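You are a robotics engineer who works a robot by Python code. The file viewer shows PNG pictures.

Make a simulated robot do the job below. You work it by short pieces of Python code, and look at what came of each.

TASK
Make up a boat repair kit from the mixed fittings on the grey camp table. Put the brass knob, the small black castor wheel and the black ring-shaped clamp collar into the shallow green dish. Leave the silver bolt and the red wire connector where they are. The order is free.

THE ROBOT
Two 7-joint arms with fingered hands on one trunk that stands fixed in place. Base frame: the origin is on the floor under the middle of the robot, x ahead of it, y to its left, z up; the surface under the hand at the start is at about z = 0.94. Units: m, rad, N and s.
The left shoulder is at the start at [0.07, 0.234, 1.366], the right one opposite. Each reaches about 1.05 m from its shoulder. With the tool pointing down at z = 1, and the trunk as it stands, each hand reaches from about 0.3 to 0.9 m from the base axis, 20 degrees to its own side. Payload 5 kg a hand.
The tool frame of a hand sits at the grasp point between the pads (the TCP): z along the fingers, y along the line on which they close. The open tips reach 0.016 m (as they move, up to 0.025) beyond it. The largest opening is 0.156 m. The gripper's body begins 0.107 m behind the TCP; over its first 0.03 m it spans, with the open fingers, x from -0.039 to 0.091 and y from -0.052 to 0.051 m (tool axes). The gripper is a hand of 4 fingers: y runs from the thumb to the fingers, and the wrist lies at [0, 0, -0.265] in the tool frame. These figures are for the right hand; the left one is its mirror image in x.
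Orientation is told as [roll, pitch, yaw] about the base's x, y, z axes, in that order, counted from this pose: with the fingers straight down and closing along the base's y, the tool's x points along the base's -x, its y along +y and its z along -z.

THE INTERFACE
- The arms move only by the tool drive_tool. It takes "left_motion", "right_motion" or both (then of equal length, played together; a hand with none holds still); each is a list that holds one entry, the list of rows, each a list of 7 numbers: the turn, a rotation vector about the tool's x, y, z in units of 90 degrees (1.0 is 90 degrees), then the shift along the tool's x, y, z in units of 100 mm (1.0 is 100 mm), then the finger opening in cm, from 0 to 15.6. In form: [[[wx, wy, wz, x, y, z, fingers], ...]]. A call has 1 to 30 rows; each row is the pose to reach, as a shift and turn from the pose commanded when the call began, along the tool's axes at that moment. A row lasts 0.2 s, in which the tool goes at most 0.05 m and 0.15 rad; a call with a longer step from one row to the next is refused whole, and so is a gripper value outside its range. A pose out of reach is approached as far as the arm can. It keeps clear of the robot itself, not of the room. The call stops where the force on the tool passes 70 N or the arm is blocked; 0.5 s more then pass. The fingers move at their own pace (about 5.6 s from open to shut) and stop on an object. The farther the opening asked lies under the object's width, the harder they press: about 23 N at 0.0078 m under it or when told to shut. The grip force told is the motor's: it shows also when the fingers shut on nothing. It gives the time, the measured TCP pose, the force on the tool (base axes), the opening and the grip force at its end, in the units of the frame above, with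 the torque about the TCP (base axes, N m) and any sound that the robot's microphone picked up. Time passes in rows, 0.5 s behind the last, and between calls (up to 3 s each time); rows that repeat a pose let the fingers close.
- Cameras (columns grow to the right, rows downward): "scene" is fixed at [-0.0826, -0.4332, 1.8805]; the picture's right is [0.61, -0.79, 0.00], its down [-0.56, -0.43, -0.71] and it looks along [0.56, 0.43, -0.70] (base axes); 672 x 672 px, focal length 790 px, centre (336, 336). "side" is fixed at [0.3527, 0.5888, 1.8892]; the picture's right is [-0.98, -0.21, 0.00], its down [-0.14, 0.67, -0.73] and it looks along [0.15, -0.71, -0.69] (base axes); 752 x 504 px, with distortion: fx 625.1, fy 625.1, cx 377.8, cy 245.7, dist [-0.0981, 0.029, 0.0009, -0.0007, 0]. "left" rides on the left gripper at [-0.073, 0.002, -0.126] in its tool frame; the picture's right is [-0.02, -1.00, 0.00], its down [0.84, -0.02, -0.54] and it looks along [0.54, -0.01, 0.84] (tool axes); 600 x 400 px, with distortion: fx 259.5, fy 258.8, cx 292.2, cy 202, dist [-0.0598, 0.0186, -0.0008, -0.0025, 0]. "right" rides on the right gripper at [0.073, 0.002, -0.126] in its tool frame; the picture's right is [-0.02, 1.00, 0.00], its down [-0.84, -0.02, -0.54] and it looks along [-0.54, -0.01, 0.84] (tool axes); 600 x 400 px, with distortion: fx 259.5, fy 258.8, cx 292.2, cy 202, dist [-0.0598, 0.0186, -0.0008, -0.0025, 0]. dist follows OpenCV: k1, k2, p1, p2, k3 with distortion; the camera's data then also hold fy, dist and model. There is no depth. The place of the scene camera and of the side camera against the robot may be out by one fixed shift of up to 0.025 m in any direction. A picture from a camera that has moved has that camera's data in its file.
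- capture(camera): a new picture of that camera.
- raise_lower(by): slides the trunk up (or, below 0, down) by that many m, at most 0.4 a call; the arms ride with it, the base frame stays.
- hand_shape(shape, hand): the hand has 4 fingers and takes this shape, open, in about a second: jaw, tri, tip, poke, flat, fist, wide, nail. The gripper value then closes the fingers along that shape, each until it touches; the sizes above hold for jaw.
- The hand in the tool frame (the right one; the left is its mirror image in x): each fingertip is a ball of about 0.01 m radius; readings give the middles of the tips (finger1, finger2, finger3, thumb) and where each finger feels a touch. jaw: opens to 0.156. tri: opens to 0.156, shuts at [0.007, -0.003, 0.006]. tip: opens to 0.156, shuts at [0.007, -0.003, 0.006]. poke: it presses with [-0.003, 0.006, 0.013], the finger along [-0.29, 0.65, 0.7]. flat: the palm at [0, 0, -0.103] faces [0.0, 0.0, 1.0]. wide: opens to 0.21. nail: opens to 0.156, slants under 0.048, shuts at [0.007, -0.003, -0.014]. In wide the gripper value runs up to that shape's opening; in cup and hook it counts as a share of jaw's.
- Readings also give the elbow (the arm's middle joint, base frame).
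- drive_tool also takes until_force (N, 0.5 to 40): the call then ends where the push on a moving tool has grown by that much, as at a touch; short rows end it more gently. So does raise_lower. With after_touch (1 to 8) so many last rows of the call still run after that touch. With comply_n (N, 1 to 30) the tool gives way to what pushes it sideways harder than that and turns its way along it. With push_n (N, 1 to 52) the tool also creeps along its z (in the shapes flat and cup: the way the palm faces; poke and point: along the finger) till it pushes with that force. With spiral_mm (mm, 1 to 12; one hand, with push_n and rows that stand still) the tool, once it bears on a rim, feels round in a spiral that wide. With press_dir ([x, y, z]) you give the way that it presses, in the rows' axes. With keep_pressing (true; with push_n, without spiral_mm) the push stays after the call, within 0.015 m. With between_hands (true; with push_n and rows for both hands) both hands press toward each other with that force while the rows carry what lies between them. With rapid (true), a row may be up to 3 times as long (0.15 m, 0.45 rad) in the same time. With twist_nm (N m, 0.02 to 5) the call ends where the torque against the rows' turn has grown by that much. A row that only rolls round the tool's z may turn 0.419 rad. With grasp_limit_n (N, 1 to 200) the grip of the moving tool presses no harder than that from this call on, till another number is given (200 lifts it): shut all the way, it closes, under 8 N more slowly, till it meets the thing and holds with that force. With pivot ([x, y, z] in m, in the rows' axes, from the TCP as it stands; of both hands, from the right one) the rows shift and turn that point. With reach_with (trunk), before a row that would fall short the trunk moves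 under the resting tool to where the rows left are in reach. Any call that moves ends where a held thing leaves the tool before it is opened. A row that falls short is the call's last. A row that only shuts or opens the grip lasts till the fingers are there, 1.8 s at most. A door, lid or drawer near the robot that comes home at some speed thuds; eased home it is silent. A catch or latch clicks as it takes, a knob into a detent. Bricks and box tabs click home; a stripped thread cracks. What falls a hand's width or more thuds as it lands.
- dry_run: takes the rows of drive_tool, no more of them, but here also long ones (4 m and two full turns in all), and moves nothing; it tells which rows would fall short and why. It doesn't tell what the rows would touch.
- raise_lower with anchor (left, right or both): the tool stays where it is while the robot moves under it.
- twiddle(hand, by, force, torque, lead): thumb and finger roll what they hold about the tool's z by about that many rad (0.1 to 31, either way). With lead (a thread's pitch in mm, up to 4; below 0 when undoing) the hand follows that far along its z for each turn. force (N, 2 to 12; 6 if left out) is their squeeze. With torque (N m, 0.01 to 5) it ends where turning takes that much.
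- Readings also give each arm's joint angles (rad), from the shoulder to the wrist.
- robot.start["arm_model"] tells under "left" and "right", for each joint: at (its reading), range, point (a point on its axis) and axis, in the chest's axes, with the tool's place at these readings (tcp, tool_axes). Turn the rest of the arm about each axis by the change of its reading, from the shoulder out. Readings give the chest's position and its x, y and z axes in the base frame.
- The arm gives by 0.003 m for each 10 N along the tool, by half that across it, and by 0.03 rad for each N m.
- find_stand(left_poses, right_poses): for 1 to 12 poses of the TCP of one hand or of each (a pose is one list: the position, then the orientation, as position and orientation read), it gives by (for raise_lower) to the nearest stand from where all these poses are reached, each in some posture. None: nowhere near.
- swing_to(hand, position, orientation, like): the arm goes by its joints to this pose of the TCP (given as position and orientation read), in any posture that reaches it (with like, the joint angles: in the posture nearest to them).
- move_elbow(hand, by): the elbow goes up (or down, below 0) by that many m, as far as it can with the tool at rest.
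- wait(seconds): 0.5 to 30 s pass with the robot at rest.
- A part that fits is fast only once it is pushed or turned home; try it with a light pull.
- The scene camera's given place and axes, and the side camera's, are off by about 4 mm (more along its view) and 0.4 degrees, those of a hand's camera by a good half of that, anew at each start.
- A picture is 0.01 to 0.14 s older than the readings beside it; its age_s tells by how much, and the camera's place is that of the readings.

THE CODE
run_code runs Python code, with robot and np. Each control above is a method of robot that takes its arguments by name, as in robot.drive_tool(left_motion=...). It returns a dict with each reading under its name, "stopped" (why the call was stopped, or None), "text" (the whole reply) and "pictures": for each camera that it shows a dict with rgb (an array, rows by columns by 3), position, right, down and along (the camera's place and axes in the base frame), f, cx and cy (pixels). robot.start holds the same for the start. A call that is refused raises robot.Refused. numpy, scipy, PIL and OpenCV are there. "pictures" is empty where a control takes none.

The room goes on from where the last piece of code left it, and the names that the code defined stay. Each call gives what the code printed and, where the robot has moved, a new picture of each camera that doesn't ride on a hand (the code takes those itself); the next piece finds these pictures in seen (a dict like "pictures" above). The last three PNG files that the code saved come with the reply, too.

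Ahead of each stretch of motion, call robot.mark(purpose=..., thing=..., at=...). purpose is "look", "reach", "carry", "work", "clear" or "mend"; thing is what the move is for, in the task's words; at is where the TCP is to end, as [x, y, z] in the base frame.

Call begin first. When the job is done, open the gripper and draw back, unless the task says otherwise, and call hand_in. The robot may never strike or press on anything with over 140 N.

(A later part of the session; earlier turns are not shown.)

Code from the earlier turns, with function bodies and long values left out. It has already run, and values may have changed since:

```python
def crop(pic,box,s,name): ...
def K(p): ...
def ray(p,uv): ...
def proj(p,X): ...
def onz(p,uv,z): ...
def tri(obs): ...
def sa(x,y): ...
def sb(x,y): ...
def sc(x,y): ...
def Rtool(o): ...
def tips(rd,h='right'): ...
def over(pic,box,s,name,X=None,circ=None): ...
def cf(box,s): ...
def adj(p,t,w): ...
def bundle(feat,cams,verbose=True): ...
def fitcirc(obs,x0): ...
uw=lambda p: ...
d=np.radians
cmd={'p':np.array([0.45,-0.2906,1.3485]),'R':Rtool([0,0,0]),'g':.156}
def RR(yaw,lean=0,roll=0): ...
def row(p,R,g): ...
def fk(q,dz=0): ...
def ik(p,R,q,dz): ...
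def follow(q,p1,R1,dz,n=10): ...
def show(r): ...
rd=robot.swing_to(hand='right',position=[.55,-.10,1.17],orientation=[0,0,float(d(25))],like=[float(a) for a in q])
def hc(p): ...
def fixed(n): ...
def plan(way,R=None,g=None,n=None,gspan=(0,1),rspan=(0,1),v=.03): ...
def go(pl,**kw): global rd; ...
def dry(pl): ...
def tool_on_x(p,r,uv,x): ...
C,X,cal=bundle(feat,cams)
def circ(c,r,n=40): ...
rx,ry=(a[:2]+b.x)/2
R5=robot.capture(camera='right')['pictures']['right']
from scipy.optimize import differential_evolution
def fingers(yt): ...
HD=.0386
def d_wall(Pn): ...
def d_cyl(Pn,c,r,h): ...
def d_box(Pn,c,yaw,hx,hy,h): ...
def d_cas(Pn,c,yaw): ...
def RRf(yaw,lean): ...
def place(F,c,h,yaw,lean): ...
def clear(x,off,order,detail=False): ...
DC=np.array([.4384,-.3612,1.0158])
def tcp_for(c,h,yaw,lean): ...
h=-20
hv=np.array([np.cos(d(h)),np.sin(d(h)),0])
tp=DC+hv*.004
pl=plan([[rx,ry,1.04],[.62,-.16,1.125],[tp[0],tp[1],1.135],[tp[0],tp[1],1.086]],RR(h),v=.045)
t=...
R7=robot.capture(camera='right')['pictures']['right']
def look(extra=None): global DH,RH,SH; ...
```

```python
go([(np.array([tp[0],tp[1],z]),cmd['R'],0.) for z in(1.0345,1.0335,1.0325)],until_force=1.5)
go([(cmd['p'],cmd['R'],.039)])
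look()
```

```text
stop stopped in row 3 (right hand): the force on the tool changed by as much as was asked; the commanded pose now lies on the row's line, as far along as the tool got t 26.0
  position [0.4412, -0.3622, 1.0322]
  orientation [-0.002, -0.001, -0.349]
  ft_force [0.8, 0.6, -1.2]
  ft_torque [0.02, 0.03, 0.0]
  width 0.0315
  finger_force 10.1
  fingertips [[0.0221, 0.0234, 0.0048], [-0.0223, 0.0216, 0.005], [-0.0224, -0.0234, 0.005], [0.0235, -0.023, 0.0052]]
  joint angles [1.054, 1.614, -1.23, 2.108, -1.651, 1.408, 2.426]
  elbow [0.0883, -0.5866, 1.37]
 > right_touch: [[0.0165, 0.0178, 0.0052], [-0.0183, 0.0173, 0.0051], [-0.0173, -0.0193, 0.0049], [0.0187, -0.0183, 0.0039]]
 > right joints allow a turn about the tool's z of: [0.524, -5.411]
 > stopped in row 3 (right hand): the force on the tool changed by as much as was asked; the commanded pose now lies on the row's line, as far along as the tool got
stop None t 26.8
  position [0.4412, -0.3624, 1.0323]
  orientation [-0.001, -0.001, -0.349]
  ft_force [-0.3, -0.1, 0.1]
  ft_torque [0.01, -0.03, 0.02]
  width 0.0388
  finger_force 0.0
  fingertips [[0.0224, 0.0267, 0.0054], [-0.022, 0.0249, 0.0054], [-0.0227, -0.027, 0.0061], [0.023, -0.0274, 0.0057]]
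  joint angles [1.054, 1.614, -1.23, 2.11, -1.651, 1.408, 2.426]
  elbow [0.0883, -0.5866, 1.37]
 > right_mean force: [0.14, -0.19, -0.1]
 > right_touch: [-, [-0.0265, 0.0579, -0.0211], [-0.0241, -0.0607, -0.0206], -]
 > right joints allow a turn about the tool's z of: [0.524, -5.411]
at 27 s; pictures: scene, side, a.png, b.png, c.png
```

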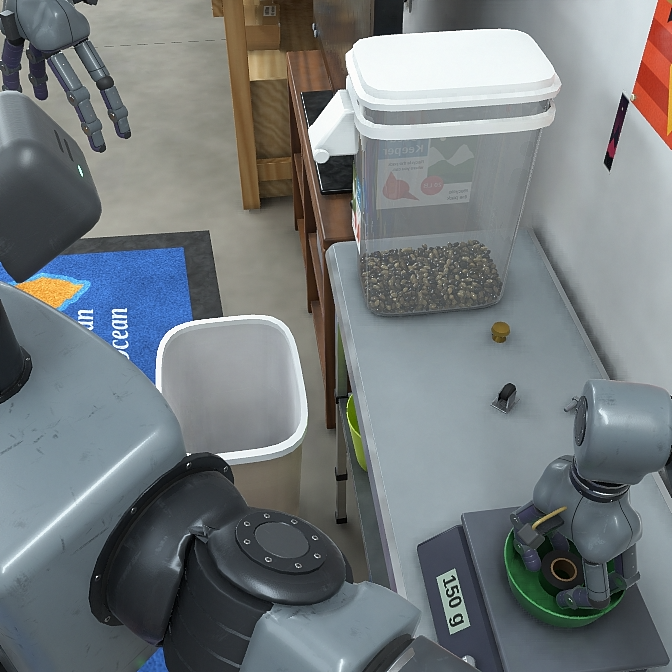

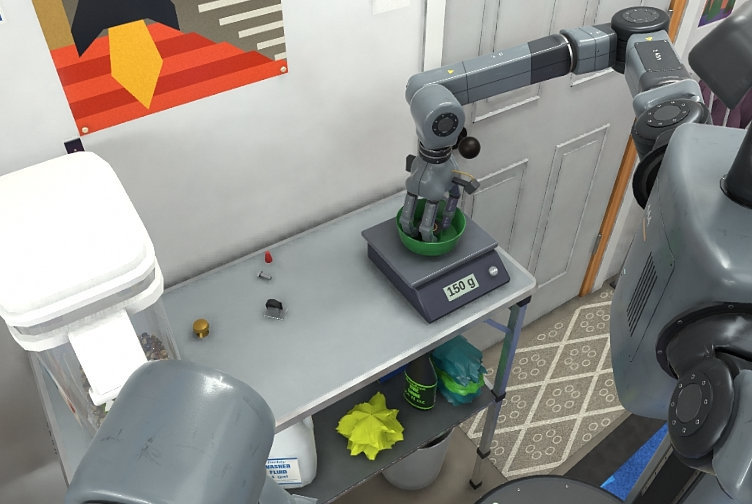

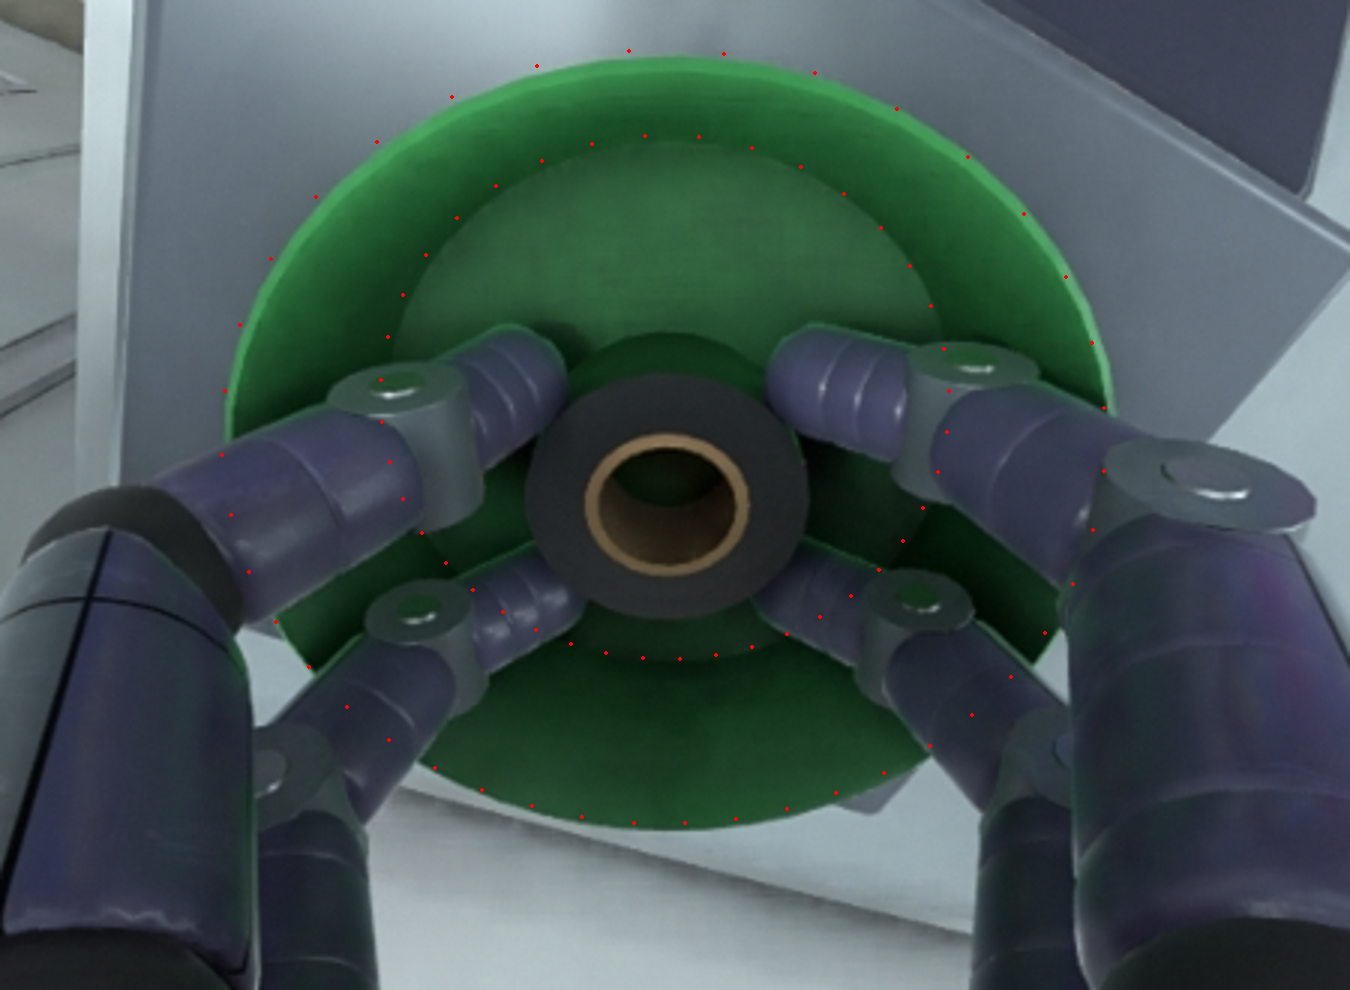

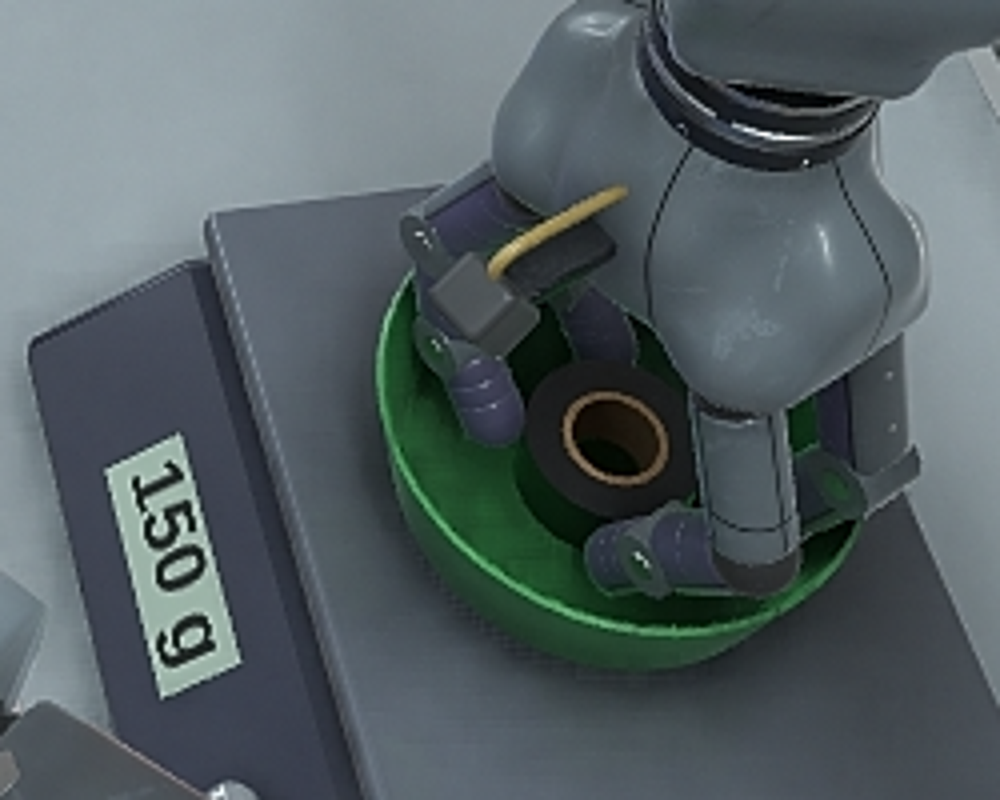

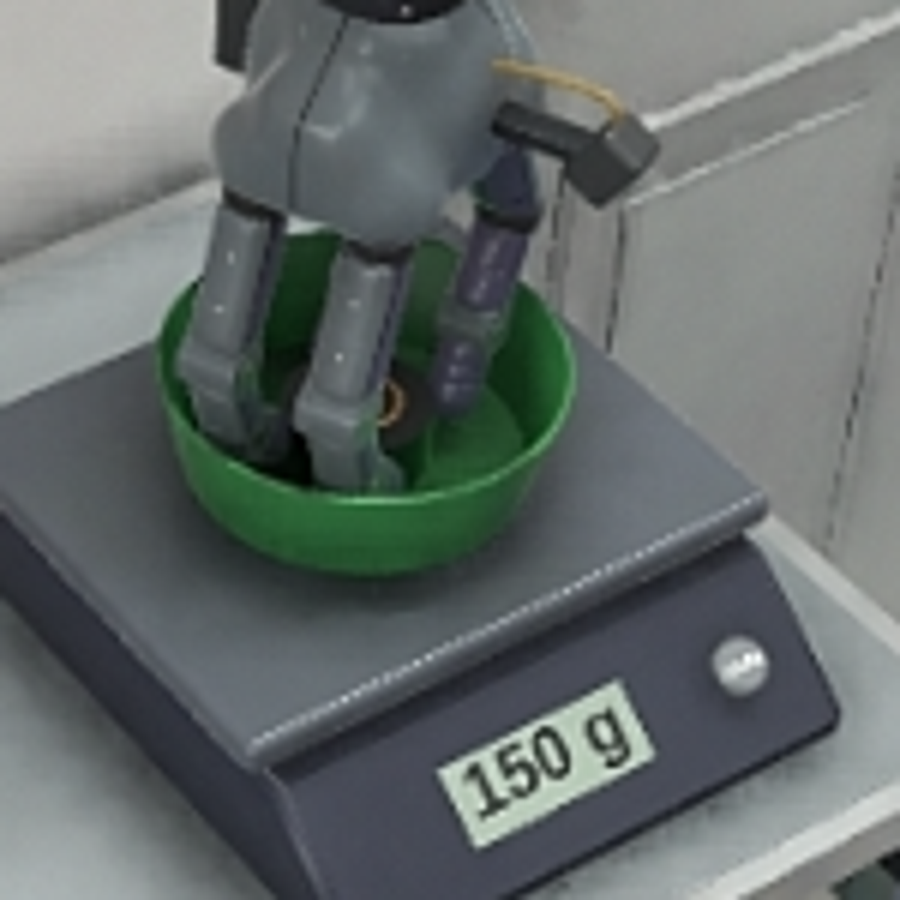

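```python
DC=np.array([.4382,-.3606,1.0135]);HD=.041
def fingers(yt):
    out=[]
    for x,sg,th in [(.022,1,0),(-.022,1,0),(-.022,-1,0),(.022,-1,1)]:
        yd=.045+(yt-.023)*.76-(.007 if th else 0);zd=-.0145-(.003 if th else 0);ym=.058+(yt-.023)*.4
        a=np.array([x,sg*(yt+.001),.0055,.0092]);b=np.array([x,sg*yd,zd,.0105]);c=np.array([x,sg*ym,-.054,.012])
        out+=[a+(b-a)*s for s in(0,.25,.5,.75,1)]+[b+(c-b)*s for s in(.1,.2,.35,.5,1)]
    return np.array(out)
def d_wall(Pn):
    r=np.hypot(Pn[:,0],Pn[:,1]);q=np.stack([r,Pn[:,2]],1);a=np.array([.056,0]);b=np.array([.0662,HD]);t=np.clip((q-a)@(b-a)/((b-a)@(b-a)),0,1)
    v=q-(a+t[:,None]*(b-a));v[:,0]-=np.where(q[:,1]>=HD,np.clip(v[:,0],0,.004),0)
    return np.linalg.norm(v,axis=1)*np.where((v[:,0]>0)&(q[:,1]<HD),-1,1)
F=fingers(.027)
for th,hA in[(0,.0135),(0,.016),(4,.017),(8,.017),(12,.017),(16,.017),(20,.017),(24,.017),(28,.017)]:
    print(th,hA,[(round(x*1000),round(1000*float((d_wall(place(F,(x,0),hA,0,th))-F[:,3]).min()),1)) for x in np.arange(-.022,.012,.003)])
```

```text
0 0.0135 [(-22, 0.2), (-19, -1.0), (-16, -2.4), (-13, -3.8), (-10, -5.4), (-7, -7.1), (-4, -8.9), (-1, -10.7), (2, -12.6), (5, -14.7), (8, -16.8), (11, -18.9)]
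0 0.016 [(-22, 0.8), (-19, -0.4), (-16, -1.7), (-13, -3.2), (-10, -4.7), (-7, -6.4), (-4, -8.2), (-1, -10.1), (2, -12.0), (5, -14.1), (8, -16.2), (11, -18.3)]
4 0.017 [(-22, 0.3), (-19, 1.5), (-16, 0.2), (-13, -1.2), (-10, -2.8), (-7, -4.5), (-4, -6.2), (-1, -8.1), (2, -10.0), (5, -12.1), (8, -14.1), (11, -16.3)]
8 0.017 [(-22, -0.6), (-19, 0.7), (-16, 1.7), (-13, 0.4), (-10, -1.2), (-7, -2.8), (-4, -4.5), (-1, -6.2), (2, -7.8), (5, -8.6), (8, -10.3), (11, -12.5)]
12 0.017 [(-22, -1.5), (-19, -0.2), (-16, 1.0), (-13, 2.1), (-10, 0.7), (-7, -0.7), (-4, -2.2), (-1, -3.6), (2, -4.8), (5, -6.3), (8, -8.5), (11, -10.7)]
16 0.017 [(-22, -2.6), (-19, -1.2), (-16, 0.1), (-13, 1.3), (-10, 2.3), (-7, 1.7), (-4, 0.4), (-1, -0.8), (2, -2.4), (5, -4.3), (8, -6.2), (11, -7.5)]
20 0.017 [(-22, -3.7), (-19, -2.2), (-16, -0.8), (-13, 0.4), (-10, 1.5), (-7, 2.4), (-4, 3.0), (-1, 1.6), (2, -0.1), (5, -1.8), (8, -3.4), (11, -5.6)]
24 0.017 [(-22, -4.8), (-19, -3.3), (-16, -1.8), (-13, -0.7), (-10, 0.3), (-7, 1.2), (-4, 2.1), (-1, 2.9), (2, 2.4), (5, 0.8), (8, -1.3), (11, -3.4)]
28 0.017 [(-22, -6.0), (-19, -4.4), (-16, -3.2), (-13, -2.2), (-10, -1.1), (-7, -0.0), (-4, 1.0), (-1, 1.8), (2, 2.6), (5, 3.0), (8, 1.1), (11, -1.2)]
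at 27 s; pictures: none, as the robot has not moved
```

```python
TH=[0,4,8,12,16,20,24,28];XA=[-.019,-.019,-.017,-.013,-.009,-.0045,0,.004];HA=[.0135,.016,.017,.017,.017,.017,.017,.017]
pl=[]
for t in np.linspace(0,1,10)[1:]:
    th=28*t*t*(3-2*t)
    c=DC+hv*np.interp(th,TH,XA)
    pl.append((tcp_for(c,DC[2]+np.interp(th,TH,HA),h,th),RR(h,th),float(np.interp(th,[15,26],[.039,.033]))))
robot.mark(purpose='carry',thing='black ring-shaped clamp collar',at=[float(a) for a in pl[-1][0]])
go(pl)
look(circ(DC+hv*.0265+[0,0,.0225],.0255))
print(tips(rd)-DC)
```

```text
stop None t 29.1
  position [0.459, -0.3676, 1.0452]
  orientation [0.004, -0.485, -0.349]
  ft_force [0.4, 0.0, -0.3]
  ft_torque [0.0, -0.02, 0.01]
  width 0.0308
  finger_force 1.6
  fingertips [[0.0222, 0.0221, 0.0055], [-0.0217, 0.0215, 0.0051], [-0.022, -0.0219, 0.0047], [0.0225, -0.0237, 0.0064]]
  joint angles [1.035, 1.819, -1.243, 2.423, -2.087, 1.105, 2.71]
  elbow [0.0294, -0.5827, 1.4036]
 > right joints allow a turn about the tool's z of: [0.349, -5.76]
[[ 0.0123  0.0196  0.0166]
 [ 0.0484  0.0059  0.0374]
 [ 0.0337 -0.035   0.0377]
 [-0.0032 -0.0235  0.0155]]
at 29 s; pictures: scene, side, a.png, b.png, c.png
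```

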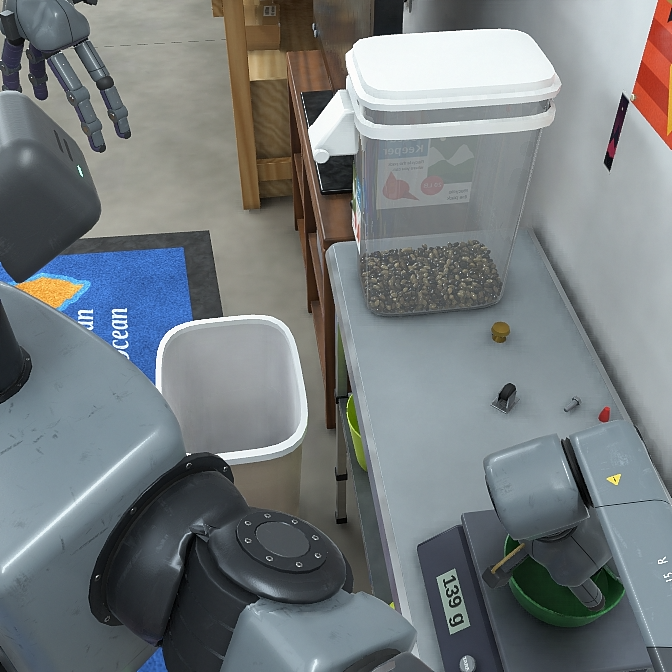

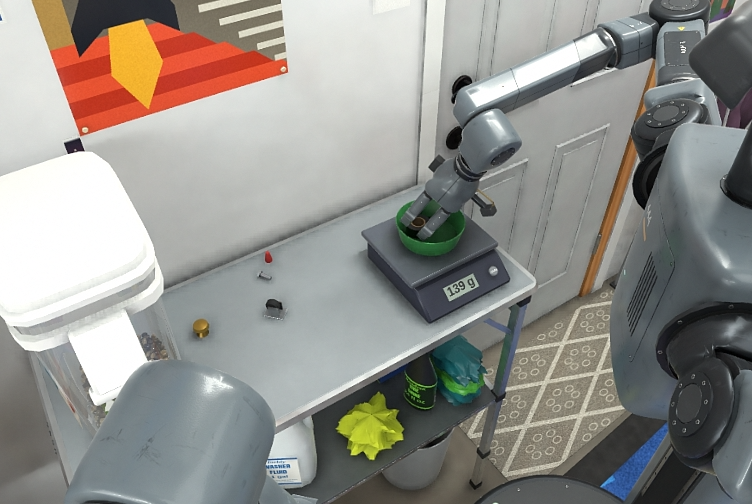

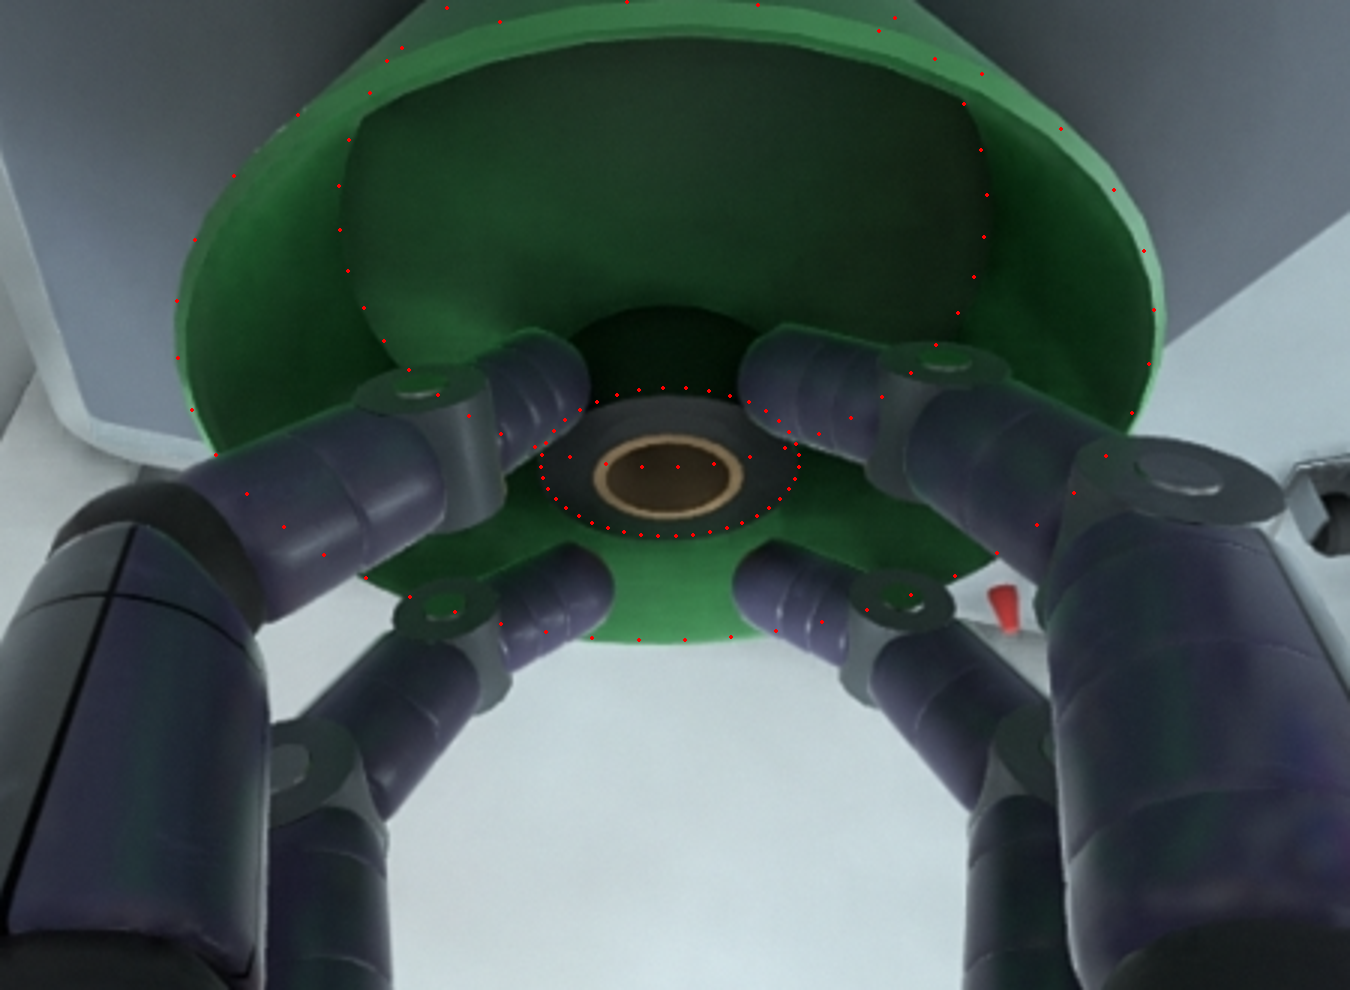

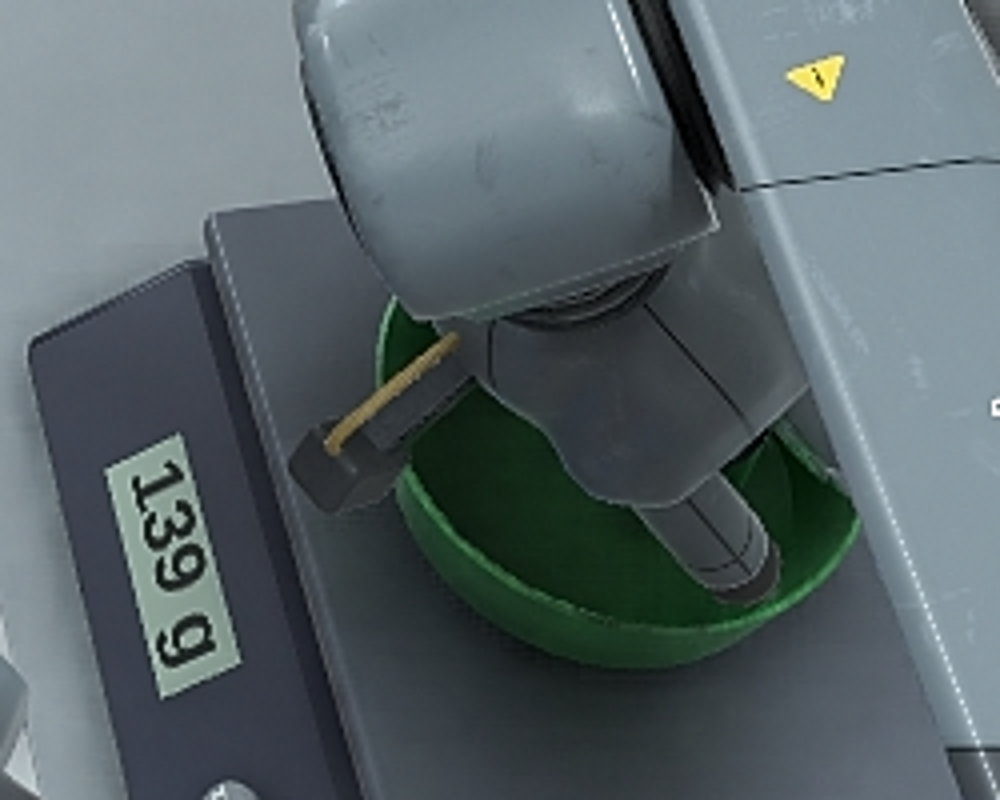

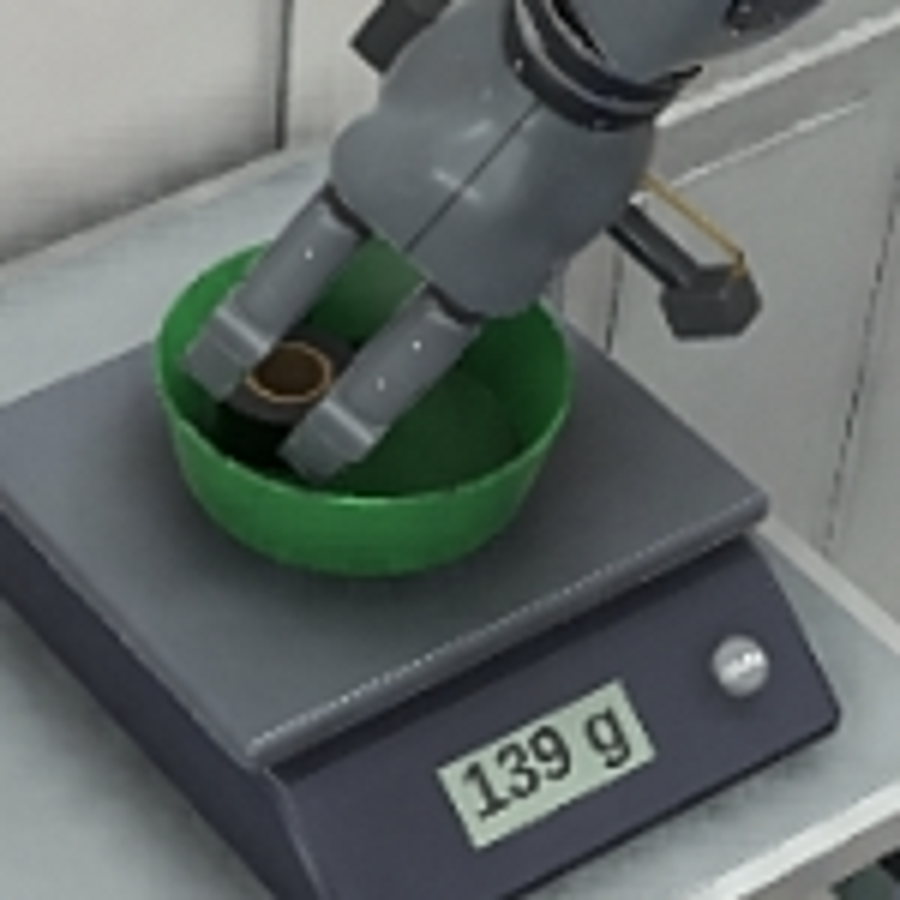

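```python
la=cf((70,20),3);lc=cf((370,160),6)
ringd,e=tri([(RH,la(669,477)),(DH,lc(290,371))]);print(ringd,e,ringd-DC)
FK_=np.vstack([fingers(.0275),fingers(.02)]);FC_=np.vstack([fingers(.0225),fingers(.015)])
for order in('kc','ck'):
    s=differential_evolution(clear,[(-.04,.02),(0,.045),(70,108),(30,50),(-.045,0),(-.035,.01),(0,50),(10,32)],args=(.029,order),seed=2,maxiter=120,popsize=10,polish=False)
    print(order,s.x,{a:float(b) for a,b in clear(s.x,.029,order,True).items()})
# castor details from the close pictures already taken
over(hc(R5),(75,40,185,155),9,'a.png',np.array([X[k] for k in('c1','c2','c3','cheekL','cheekR')]))
over(hc(R5),(165,255,235,325),12,'b.png',np.vstack([X['knobtop'],circ([*X['knobtop'][:2],.941],.011,16),circ([*X['knobtop'][:2],.961],.0155,20)]))
```

```text
[ 0.4652 -0.3709  1.0357] [array([-0.3,  0.5]), array([0. , 0.2])] [ 0.027  -0.0103  0.0222]
kc [ -0.009    0.0369 107.9269  49.1189  -0.0179  -0.0095  19.3354  20.4071] {'kw': 2.1, 'cw': 2.3, 'kr': 2.1, 'cr': 2.1, 'x': 2.9, 'KR': 12.0, 'CR': 2.2, 'KC': 11.1, 'CW': 13.4}
ck [ -0.009    0.0368 107.9642  49.1082  -0.0179  -0.0088  18.4061  20.3201] {'kw': 2.1, 'cw': 2.2, 'kr': 2.1, 'cr': 2.1, 'x': 2.6, 'KR': 11.9, 'CR': 2.1, 'KC': 10.6, 'CW': 13.8}
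at 29 s; pictures: a.png, b.png
```

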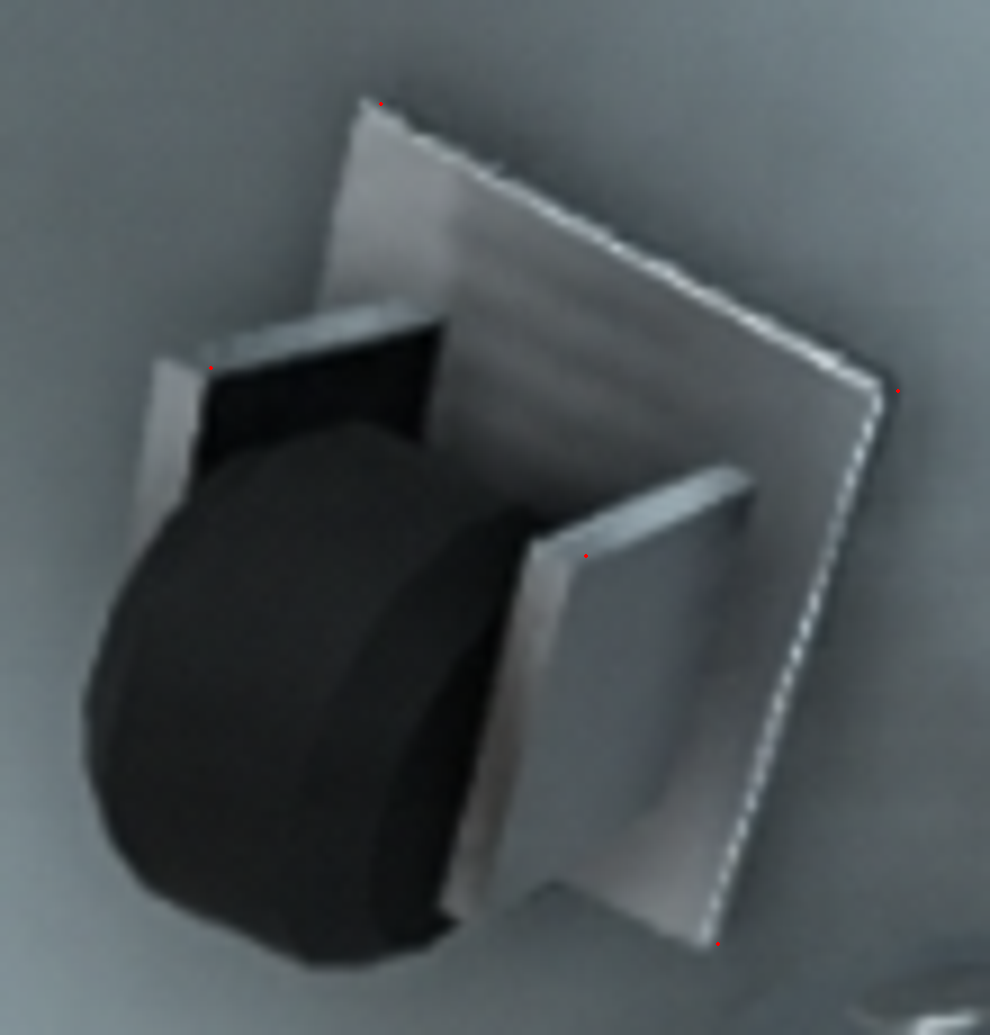

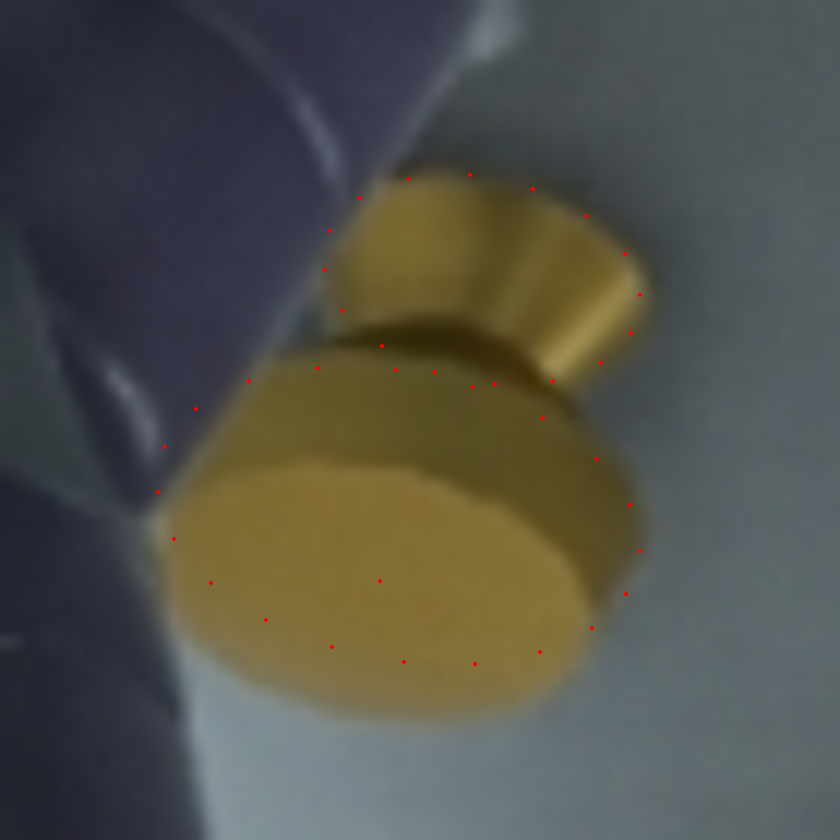

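```python
up=cmd['p']-hv*.002+[0,0,.045]
robot.mark(purpose='clear',thing='black ring-shaped clamp collar',at=up.tolist())
go(plan([up],n=4))
cyaw,clean=-2.8,22
gp=tcp_for((.7083,-.1531),.958,cyaw,clean)
pl=plan([[.52,-.32,1.125],[gp[0]-.01,gp[1]-.005,1.10],gp+[0,0,.042]],RR(cyaw,clean),.046,v=.045,gspan=(.2,.8))
t=robot.dry_run(right_motion=[[row(*a) for a in pl]+[row(gp,RR(cyaw,clean),.04)]])['text'];print(len(pl),t)
assert t.startswith('every')
robot.mark(purpose='reach',thing='small black castor wheel',at=gp.tolist())
go(pl)
RH=hc(robot.capture(camera='right')['pictures']['right'])
over(RH,(140,0,440,260),4,'a.png',np.array([X[k] for k in('c1','c2','c3','cheekL','cheekR')]))
```

```text
stop stopped in row 1 (right hand): the held thing left the tool; the commanded pose is now the measured one t 29.6
  position [0.459, -0.3684, 1.0533]
  orientation [0.004, -0.485, -0.349]
  ft_force [-0.4, 0.3, -0.3]
  ft_torque [-0.02, -0.03, -0.01]
  width 0.0324
  finger_force 0.1
  fingertips [[0.0224, 0.0258, 0.0057], [-0.0223, 0.0264, 0.0062], [-0.023, -0.0254, 0.0063], [0.0208, -0.0258, 0.0054]]
  joint angles [1.04, 1.824, -1.232, 2.426, -2.073, 1.112, 2.702]
  elbow [0.0237, -0.5821, 1.4038]
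 > right joints allow a turn about the tool's z of: [0.349, -5.76]
 > stopped in row 1 (right hand): the held thing left the tool; the commanded pose is now the measured one
14 every row is in reach
right fingertips at the last pose, as now bent (base frame): [[0.71, -0.128, 0.957], [0.751, -0.13, 0.974], [0.748, -0.182, 0.974], [0.708, -0.179, 0.957]]
stop None t 32.7
  position [0.7264, -0.1537, 1.0122]
  orientation [-0.002, -0.391, -0.051]
  ft_force [0.0, -0.7, 0.1]
  ft_torque [0.0, -0.01, 0.0]
  width 0.0445
  finger_force 0.0
  fingertips [[0.0217, 0.0317, 0.0067], [-0.0217, 0.0328, 0.0063], [-0.0219, -0.0327, 0.005], [0.0219, -0.0319, 0.0066]]
  joint angles [1.143, 0.744, -1.203, 1.541, -2.169, 1.356, 2.375]
  elbow [0.332, -0.446, 1.262]
 > right joints allow a turn about the tool's z of: [0.698, -5.411]
at 33 s; pictures: scene, side, a.png
```

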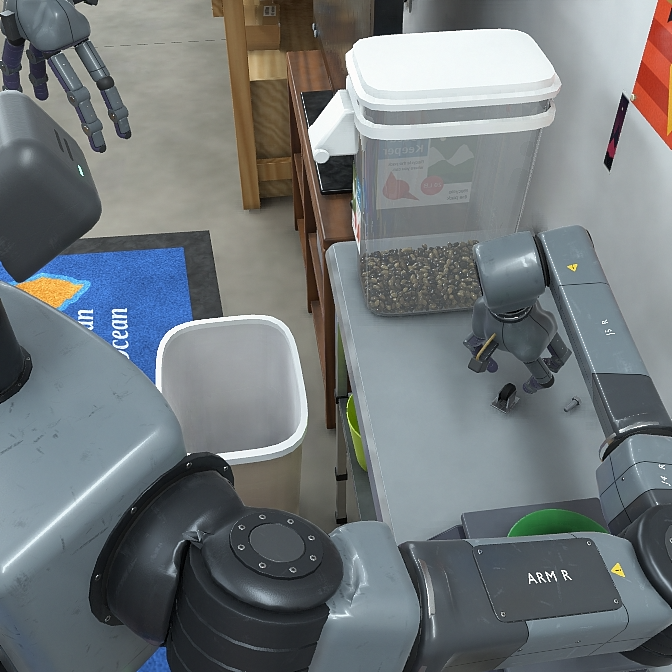

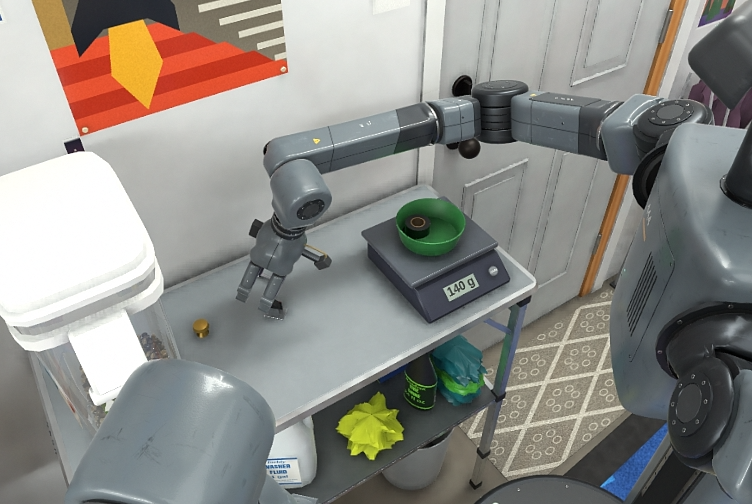

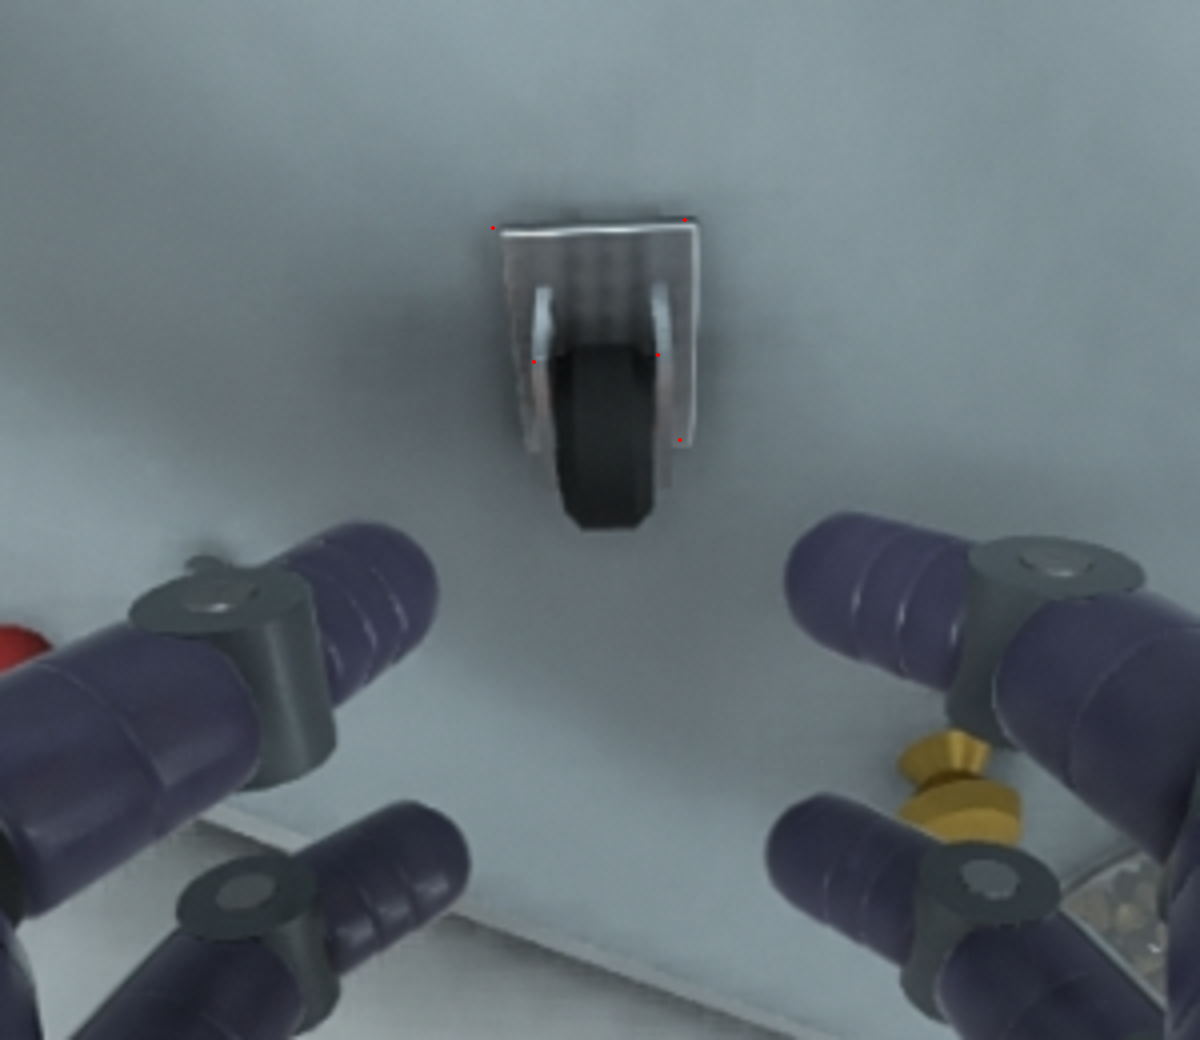

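```python
DH2=fixed('side')
over(DH2,(385,185,480,265),10,'a.png',np.vstack([circ(DC+[0,0,HD],.0689),ringd]))
over(DH,(385,185,480,265),10,'b.png',np.vstack([circ(DC+[0,0,HD],.0689),ringd]))
lr=cf((140,0),4)
cs=np.array([onz(RH,lr(*q),.943) for q in[(502,234),(697,226),(691,445),(527,450)]]);print(cs,cs.mean(0))
print([onz(RH,lr(*q),.9655) for q in[(533,362),(673,357),(671,485)]])
```

```text
[[ 0.6885 -0.1658  0.943 ]
 [ 0.6895 -0.1365  0.943 ]
 [ 0.7283 -0.1379  0.943 ]
 [ 0.7271 -0.1673  0.943 ]] [ 0.7084 -0.1519  0.943 ]
[array([ 0.6962, -0.1613,  0.9655]), array([ 0.6969, -0.1413,  0.9655]), array([ 0.7193, -0.1422,  0.9655])]
at 33 s; pictures: a.png, b.png
```

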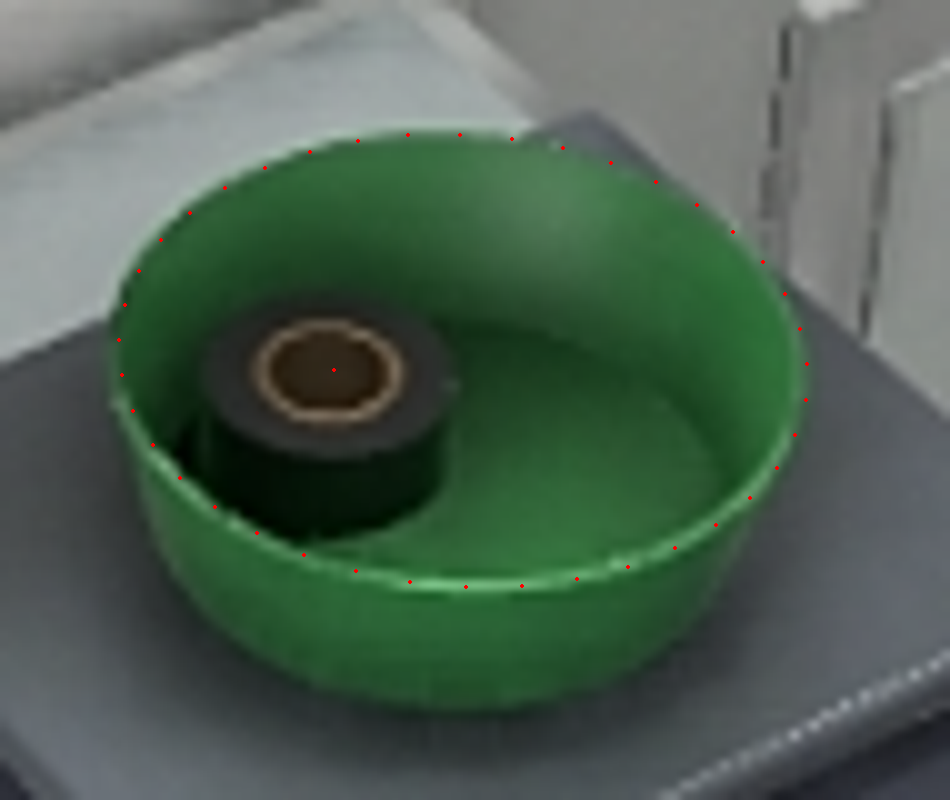

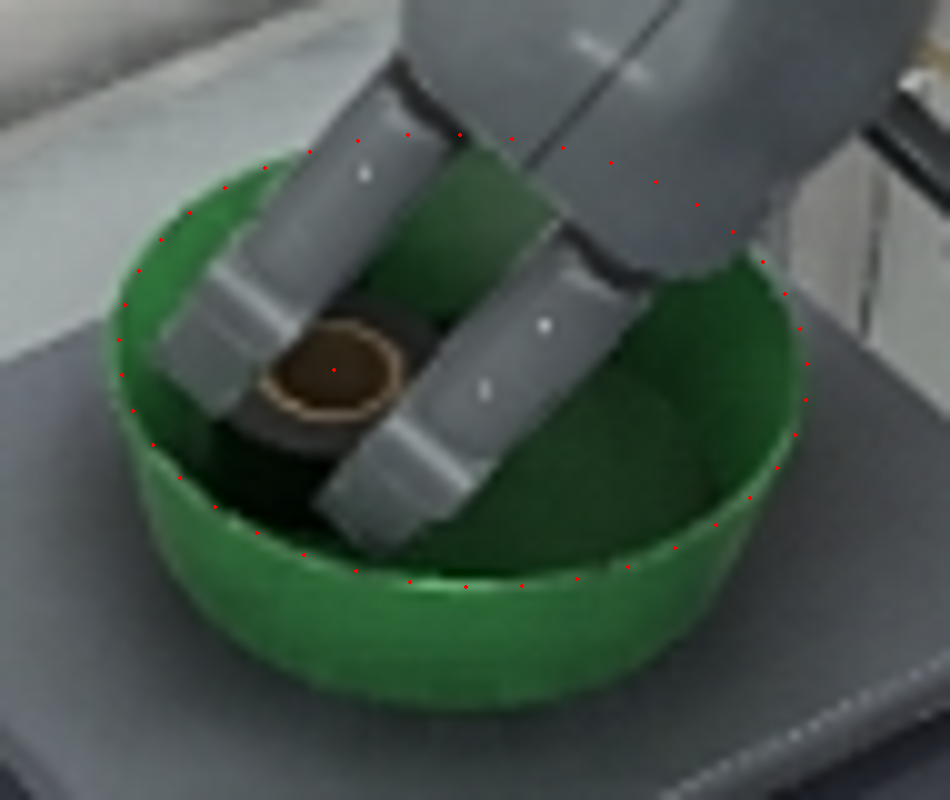

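```python
def Amid(): t=tips(rd);return (t[0]+t[3])/2
print(Amid())
tgt=cmd['p']+np.array([.708,-.152,.958])-Amid()
go(plan([tgt],g=.038,n=5),until_force=4)
print(Amid())
RH=hc(robot.capture(camera='right')['pictures']['right'])
over(RH,(140,20,440,260),4,'a.png',cs)
```

```text
[ 0.7088 -0.1529  0.9977]
stop None t 34.8
  position [0.7254, -0.1521, 0.9725]
  orientation [-0.001, -0.385, -0.05]
  ft_force [0.6, -0.8, -0.7]
  ft_torque [0.03, 0.0, 0.01]
  width 0.0384
  finger_force 0.1
  fingertips [[0.0213, 0.0286, 0.0058], [-0.0215, 0.0284, 0.0059], [-0.0219, -0.0291, 0.006], [0.0216, -0.0276, 0.0057]]
  joint angles [1.114, 0.731, -1.243, 1.511, -2.192, 1.29, 2.388]
  elbow [0.3285, -0.4419, 1.2499]
 > right joints allow a turn about the tool's z of: [0.698, -5.411]
[ 0.7077 -0.1507  0.9591]
at 35 s; pictures: scene, side, a.png
```

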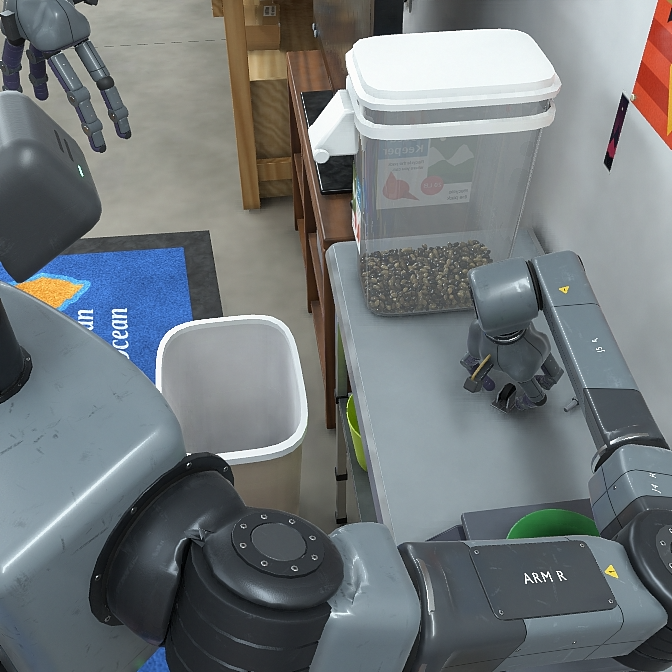

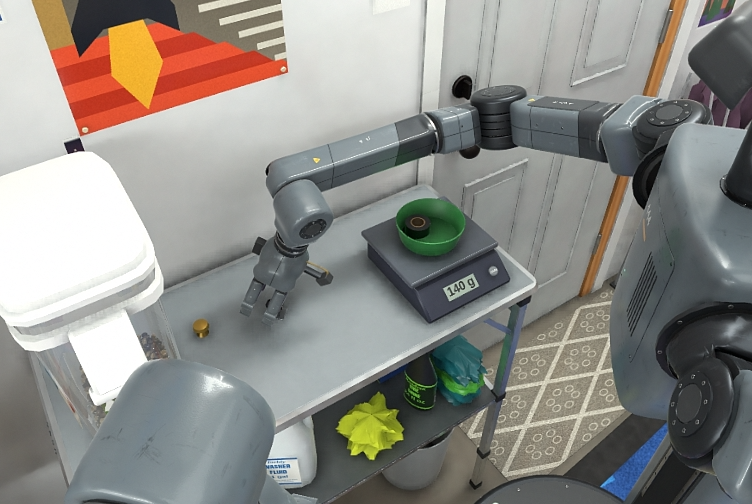

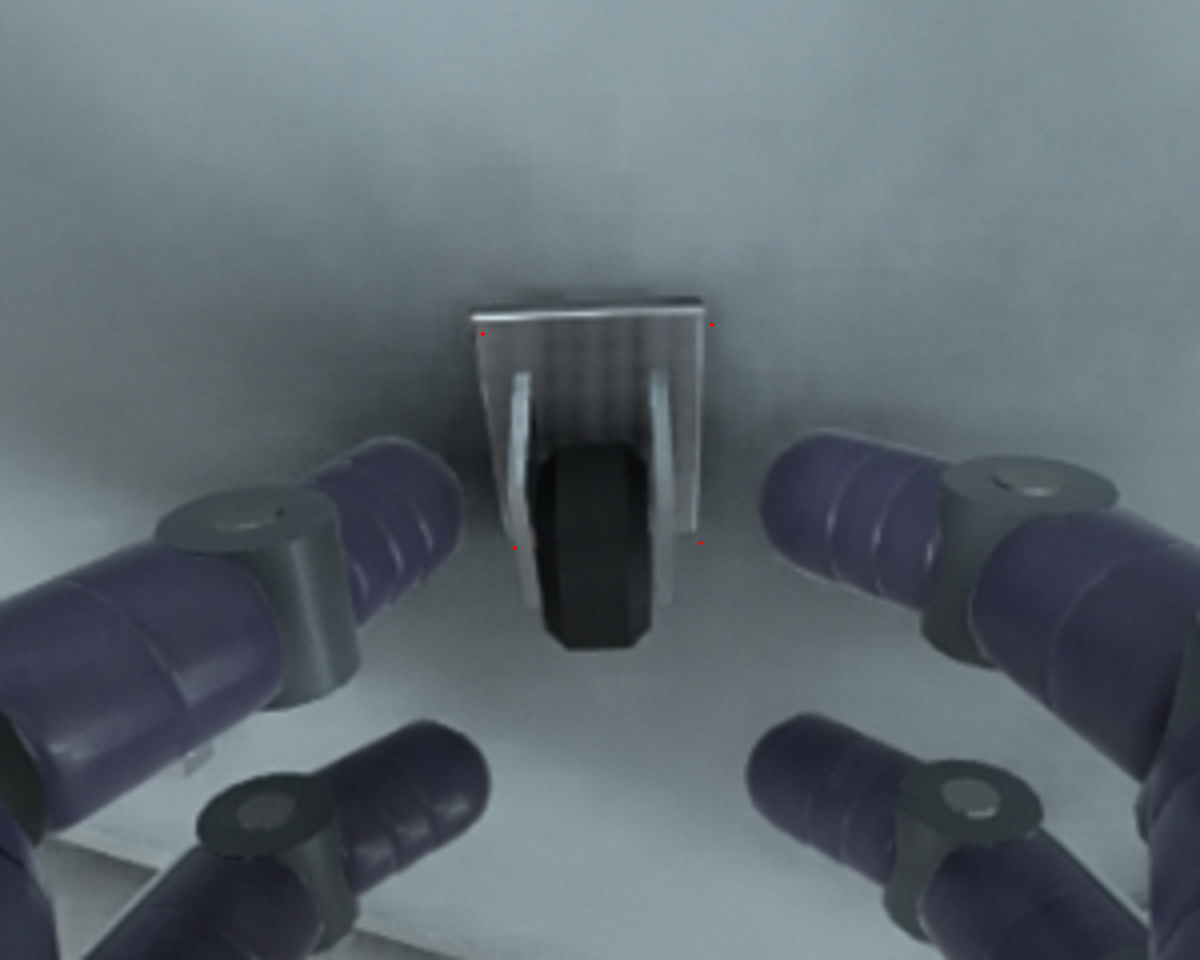

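```python
tgt=cmd['p']+[-.0005,-.0018,-.002]
go([(tgt,cmd['R'],.032),(tgt,cmd['R'],0.)],grasp_limit_n=12)
print(Amid())
RH=hc(robot.capture(camera='right')['pictures']['right'])
over(RH,(140,20,440,260),4,'a.png',cs)
```

```text
stop None t 37.4
  position [0.7246, -0.1544, 0.9708]
  orientation [0.0, -0.387, -0.05]
  ft_force [-0.1, -0.4, -1.2]
  ft_torque [0.01, 0.0, 0.01]
  width 0.01
  finger_force 12.0
  fingertips [[0.0219, 0.0168, 0.0048], [-0.0224, 0.0063, 0.0064], [-0.0222, -0.0079, 0.006], [0.0222, -0.0165, 0.006]]
  joint angles [1.11, 0.737, -1.243, 1.513, -2.192, 1.286, 2.386]
  elbow [0.3276, -0.4487, 1.2523]
 > right_touch: [[0.0221, 0.0104, 0.0062], -, -, [0.0219, -0.0097, 0.0066]]
 > right joints allow a turn about the tool's z of: [0.698, -5.411]
[ 0.7062 -0.1533  0.9575]
at 37 s; pictures: scene, side, a.png
```

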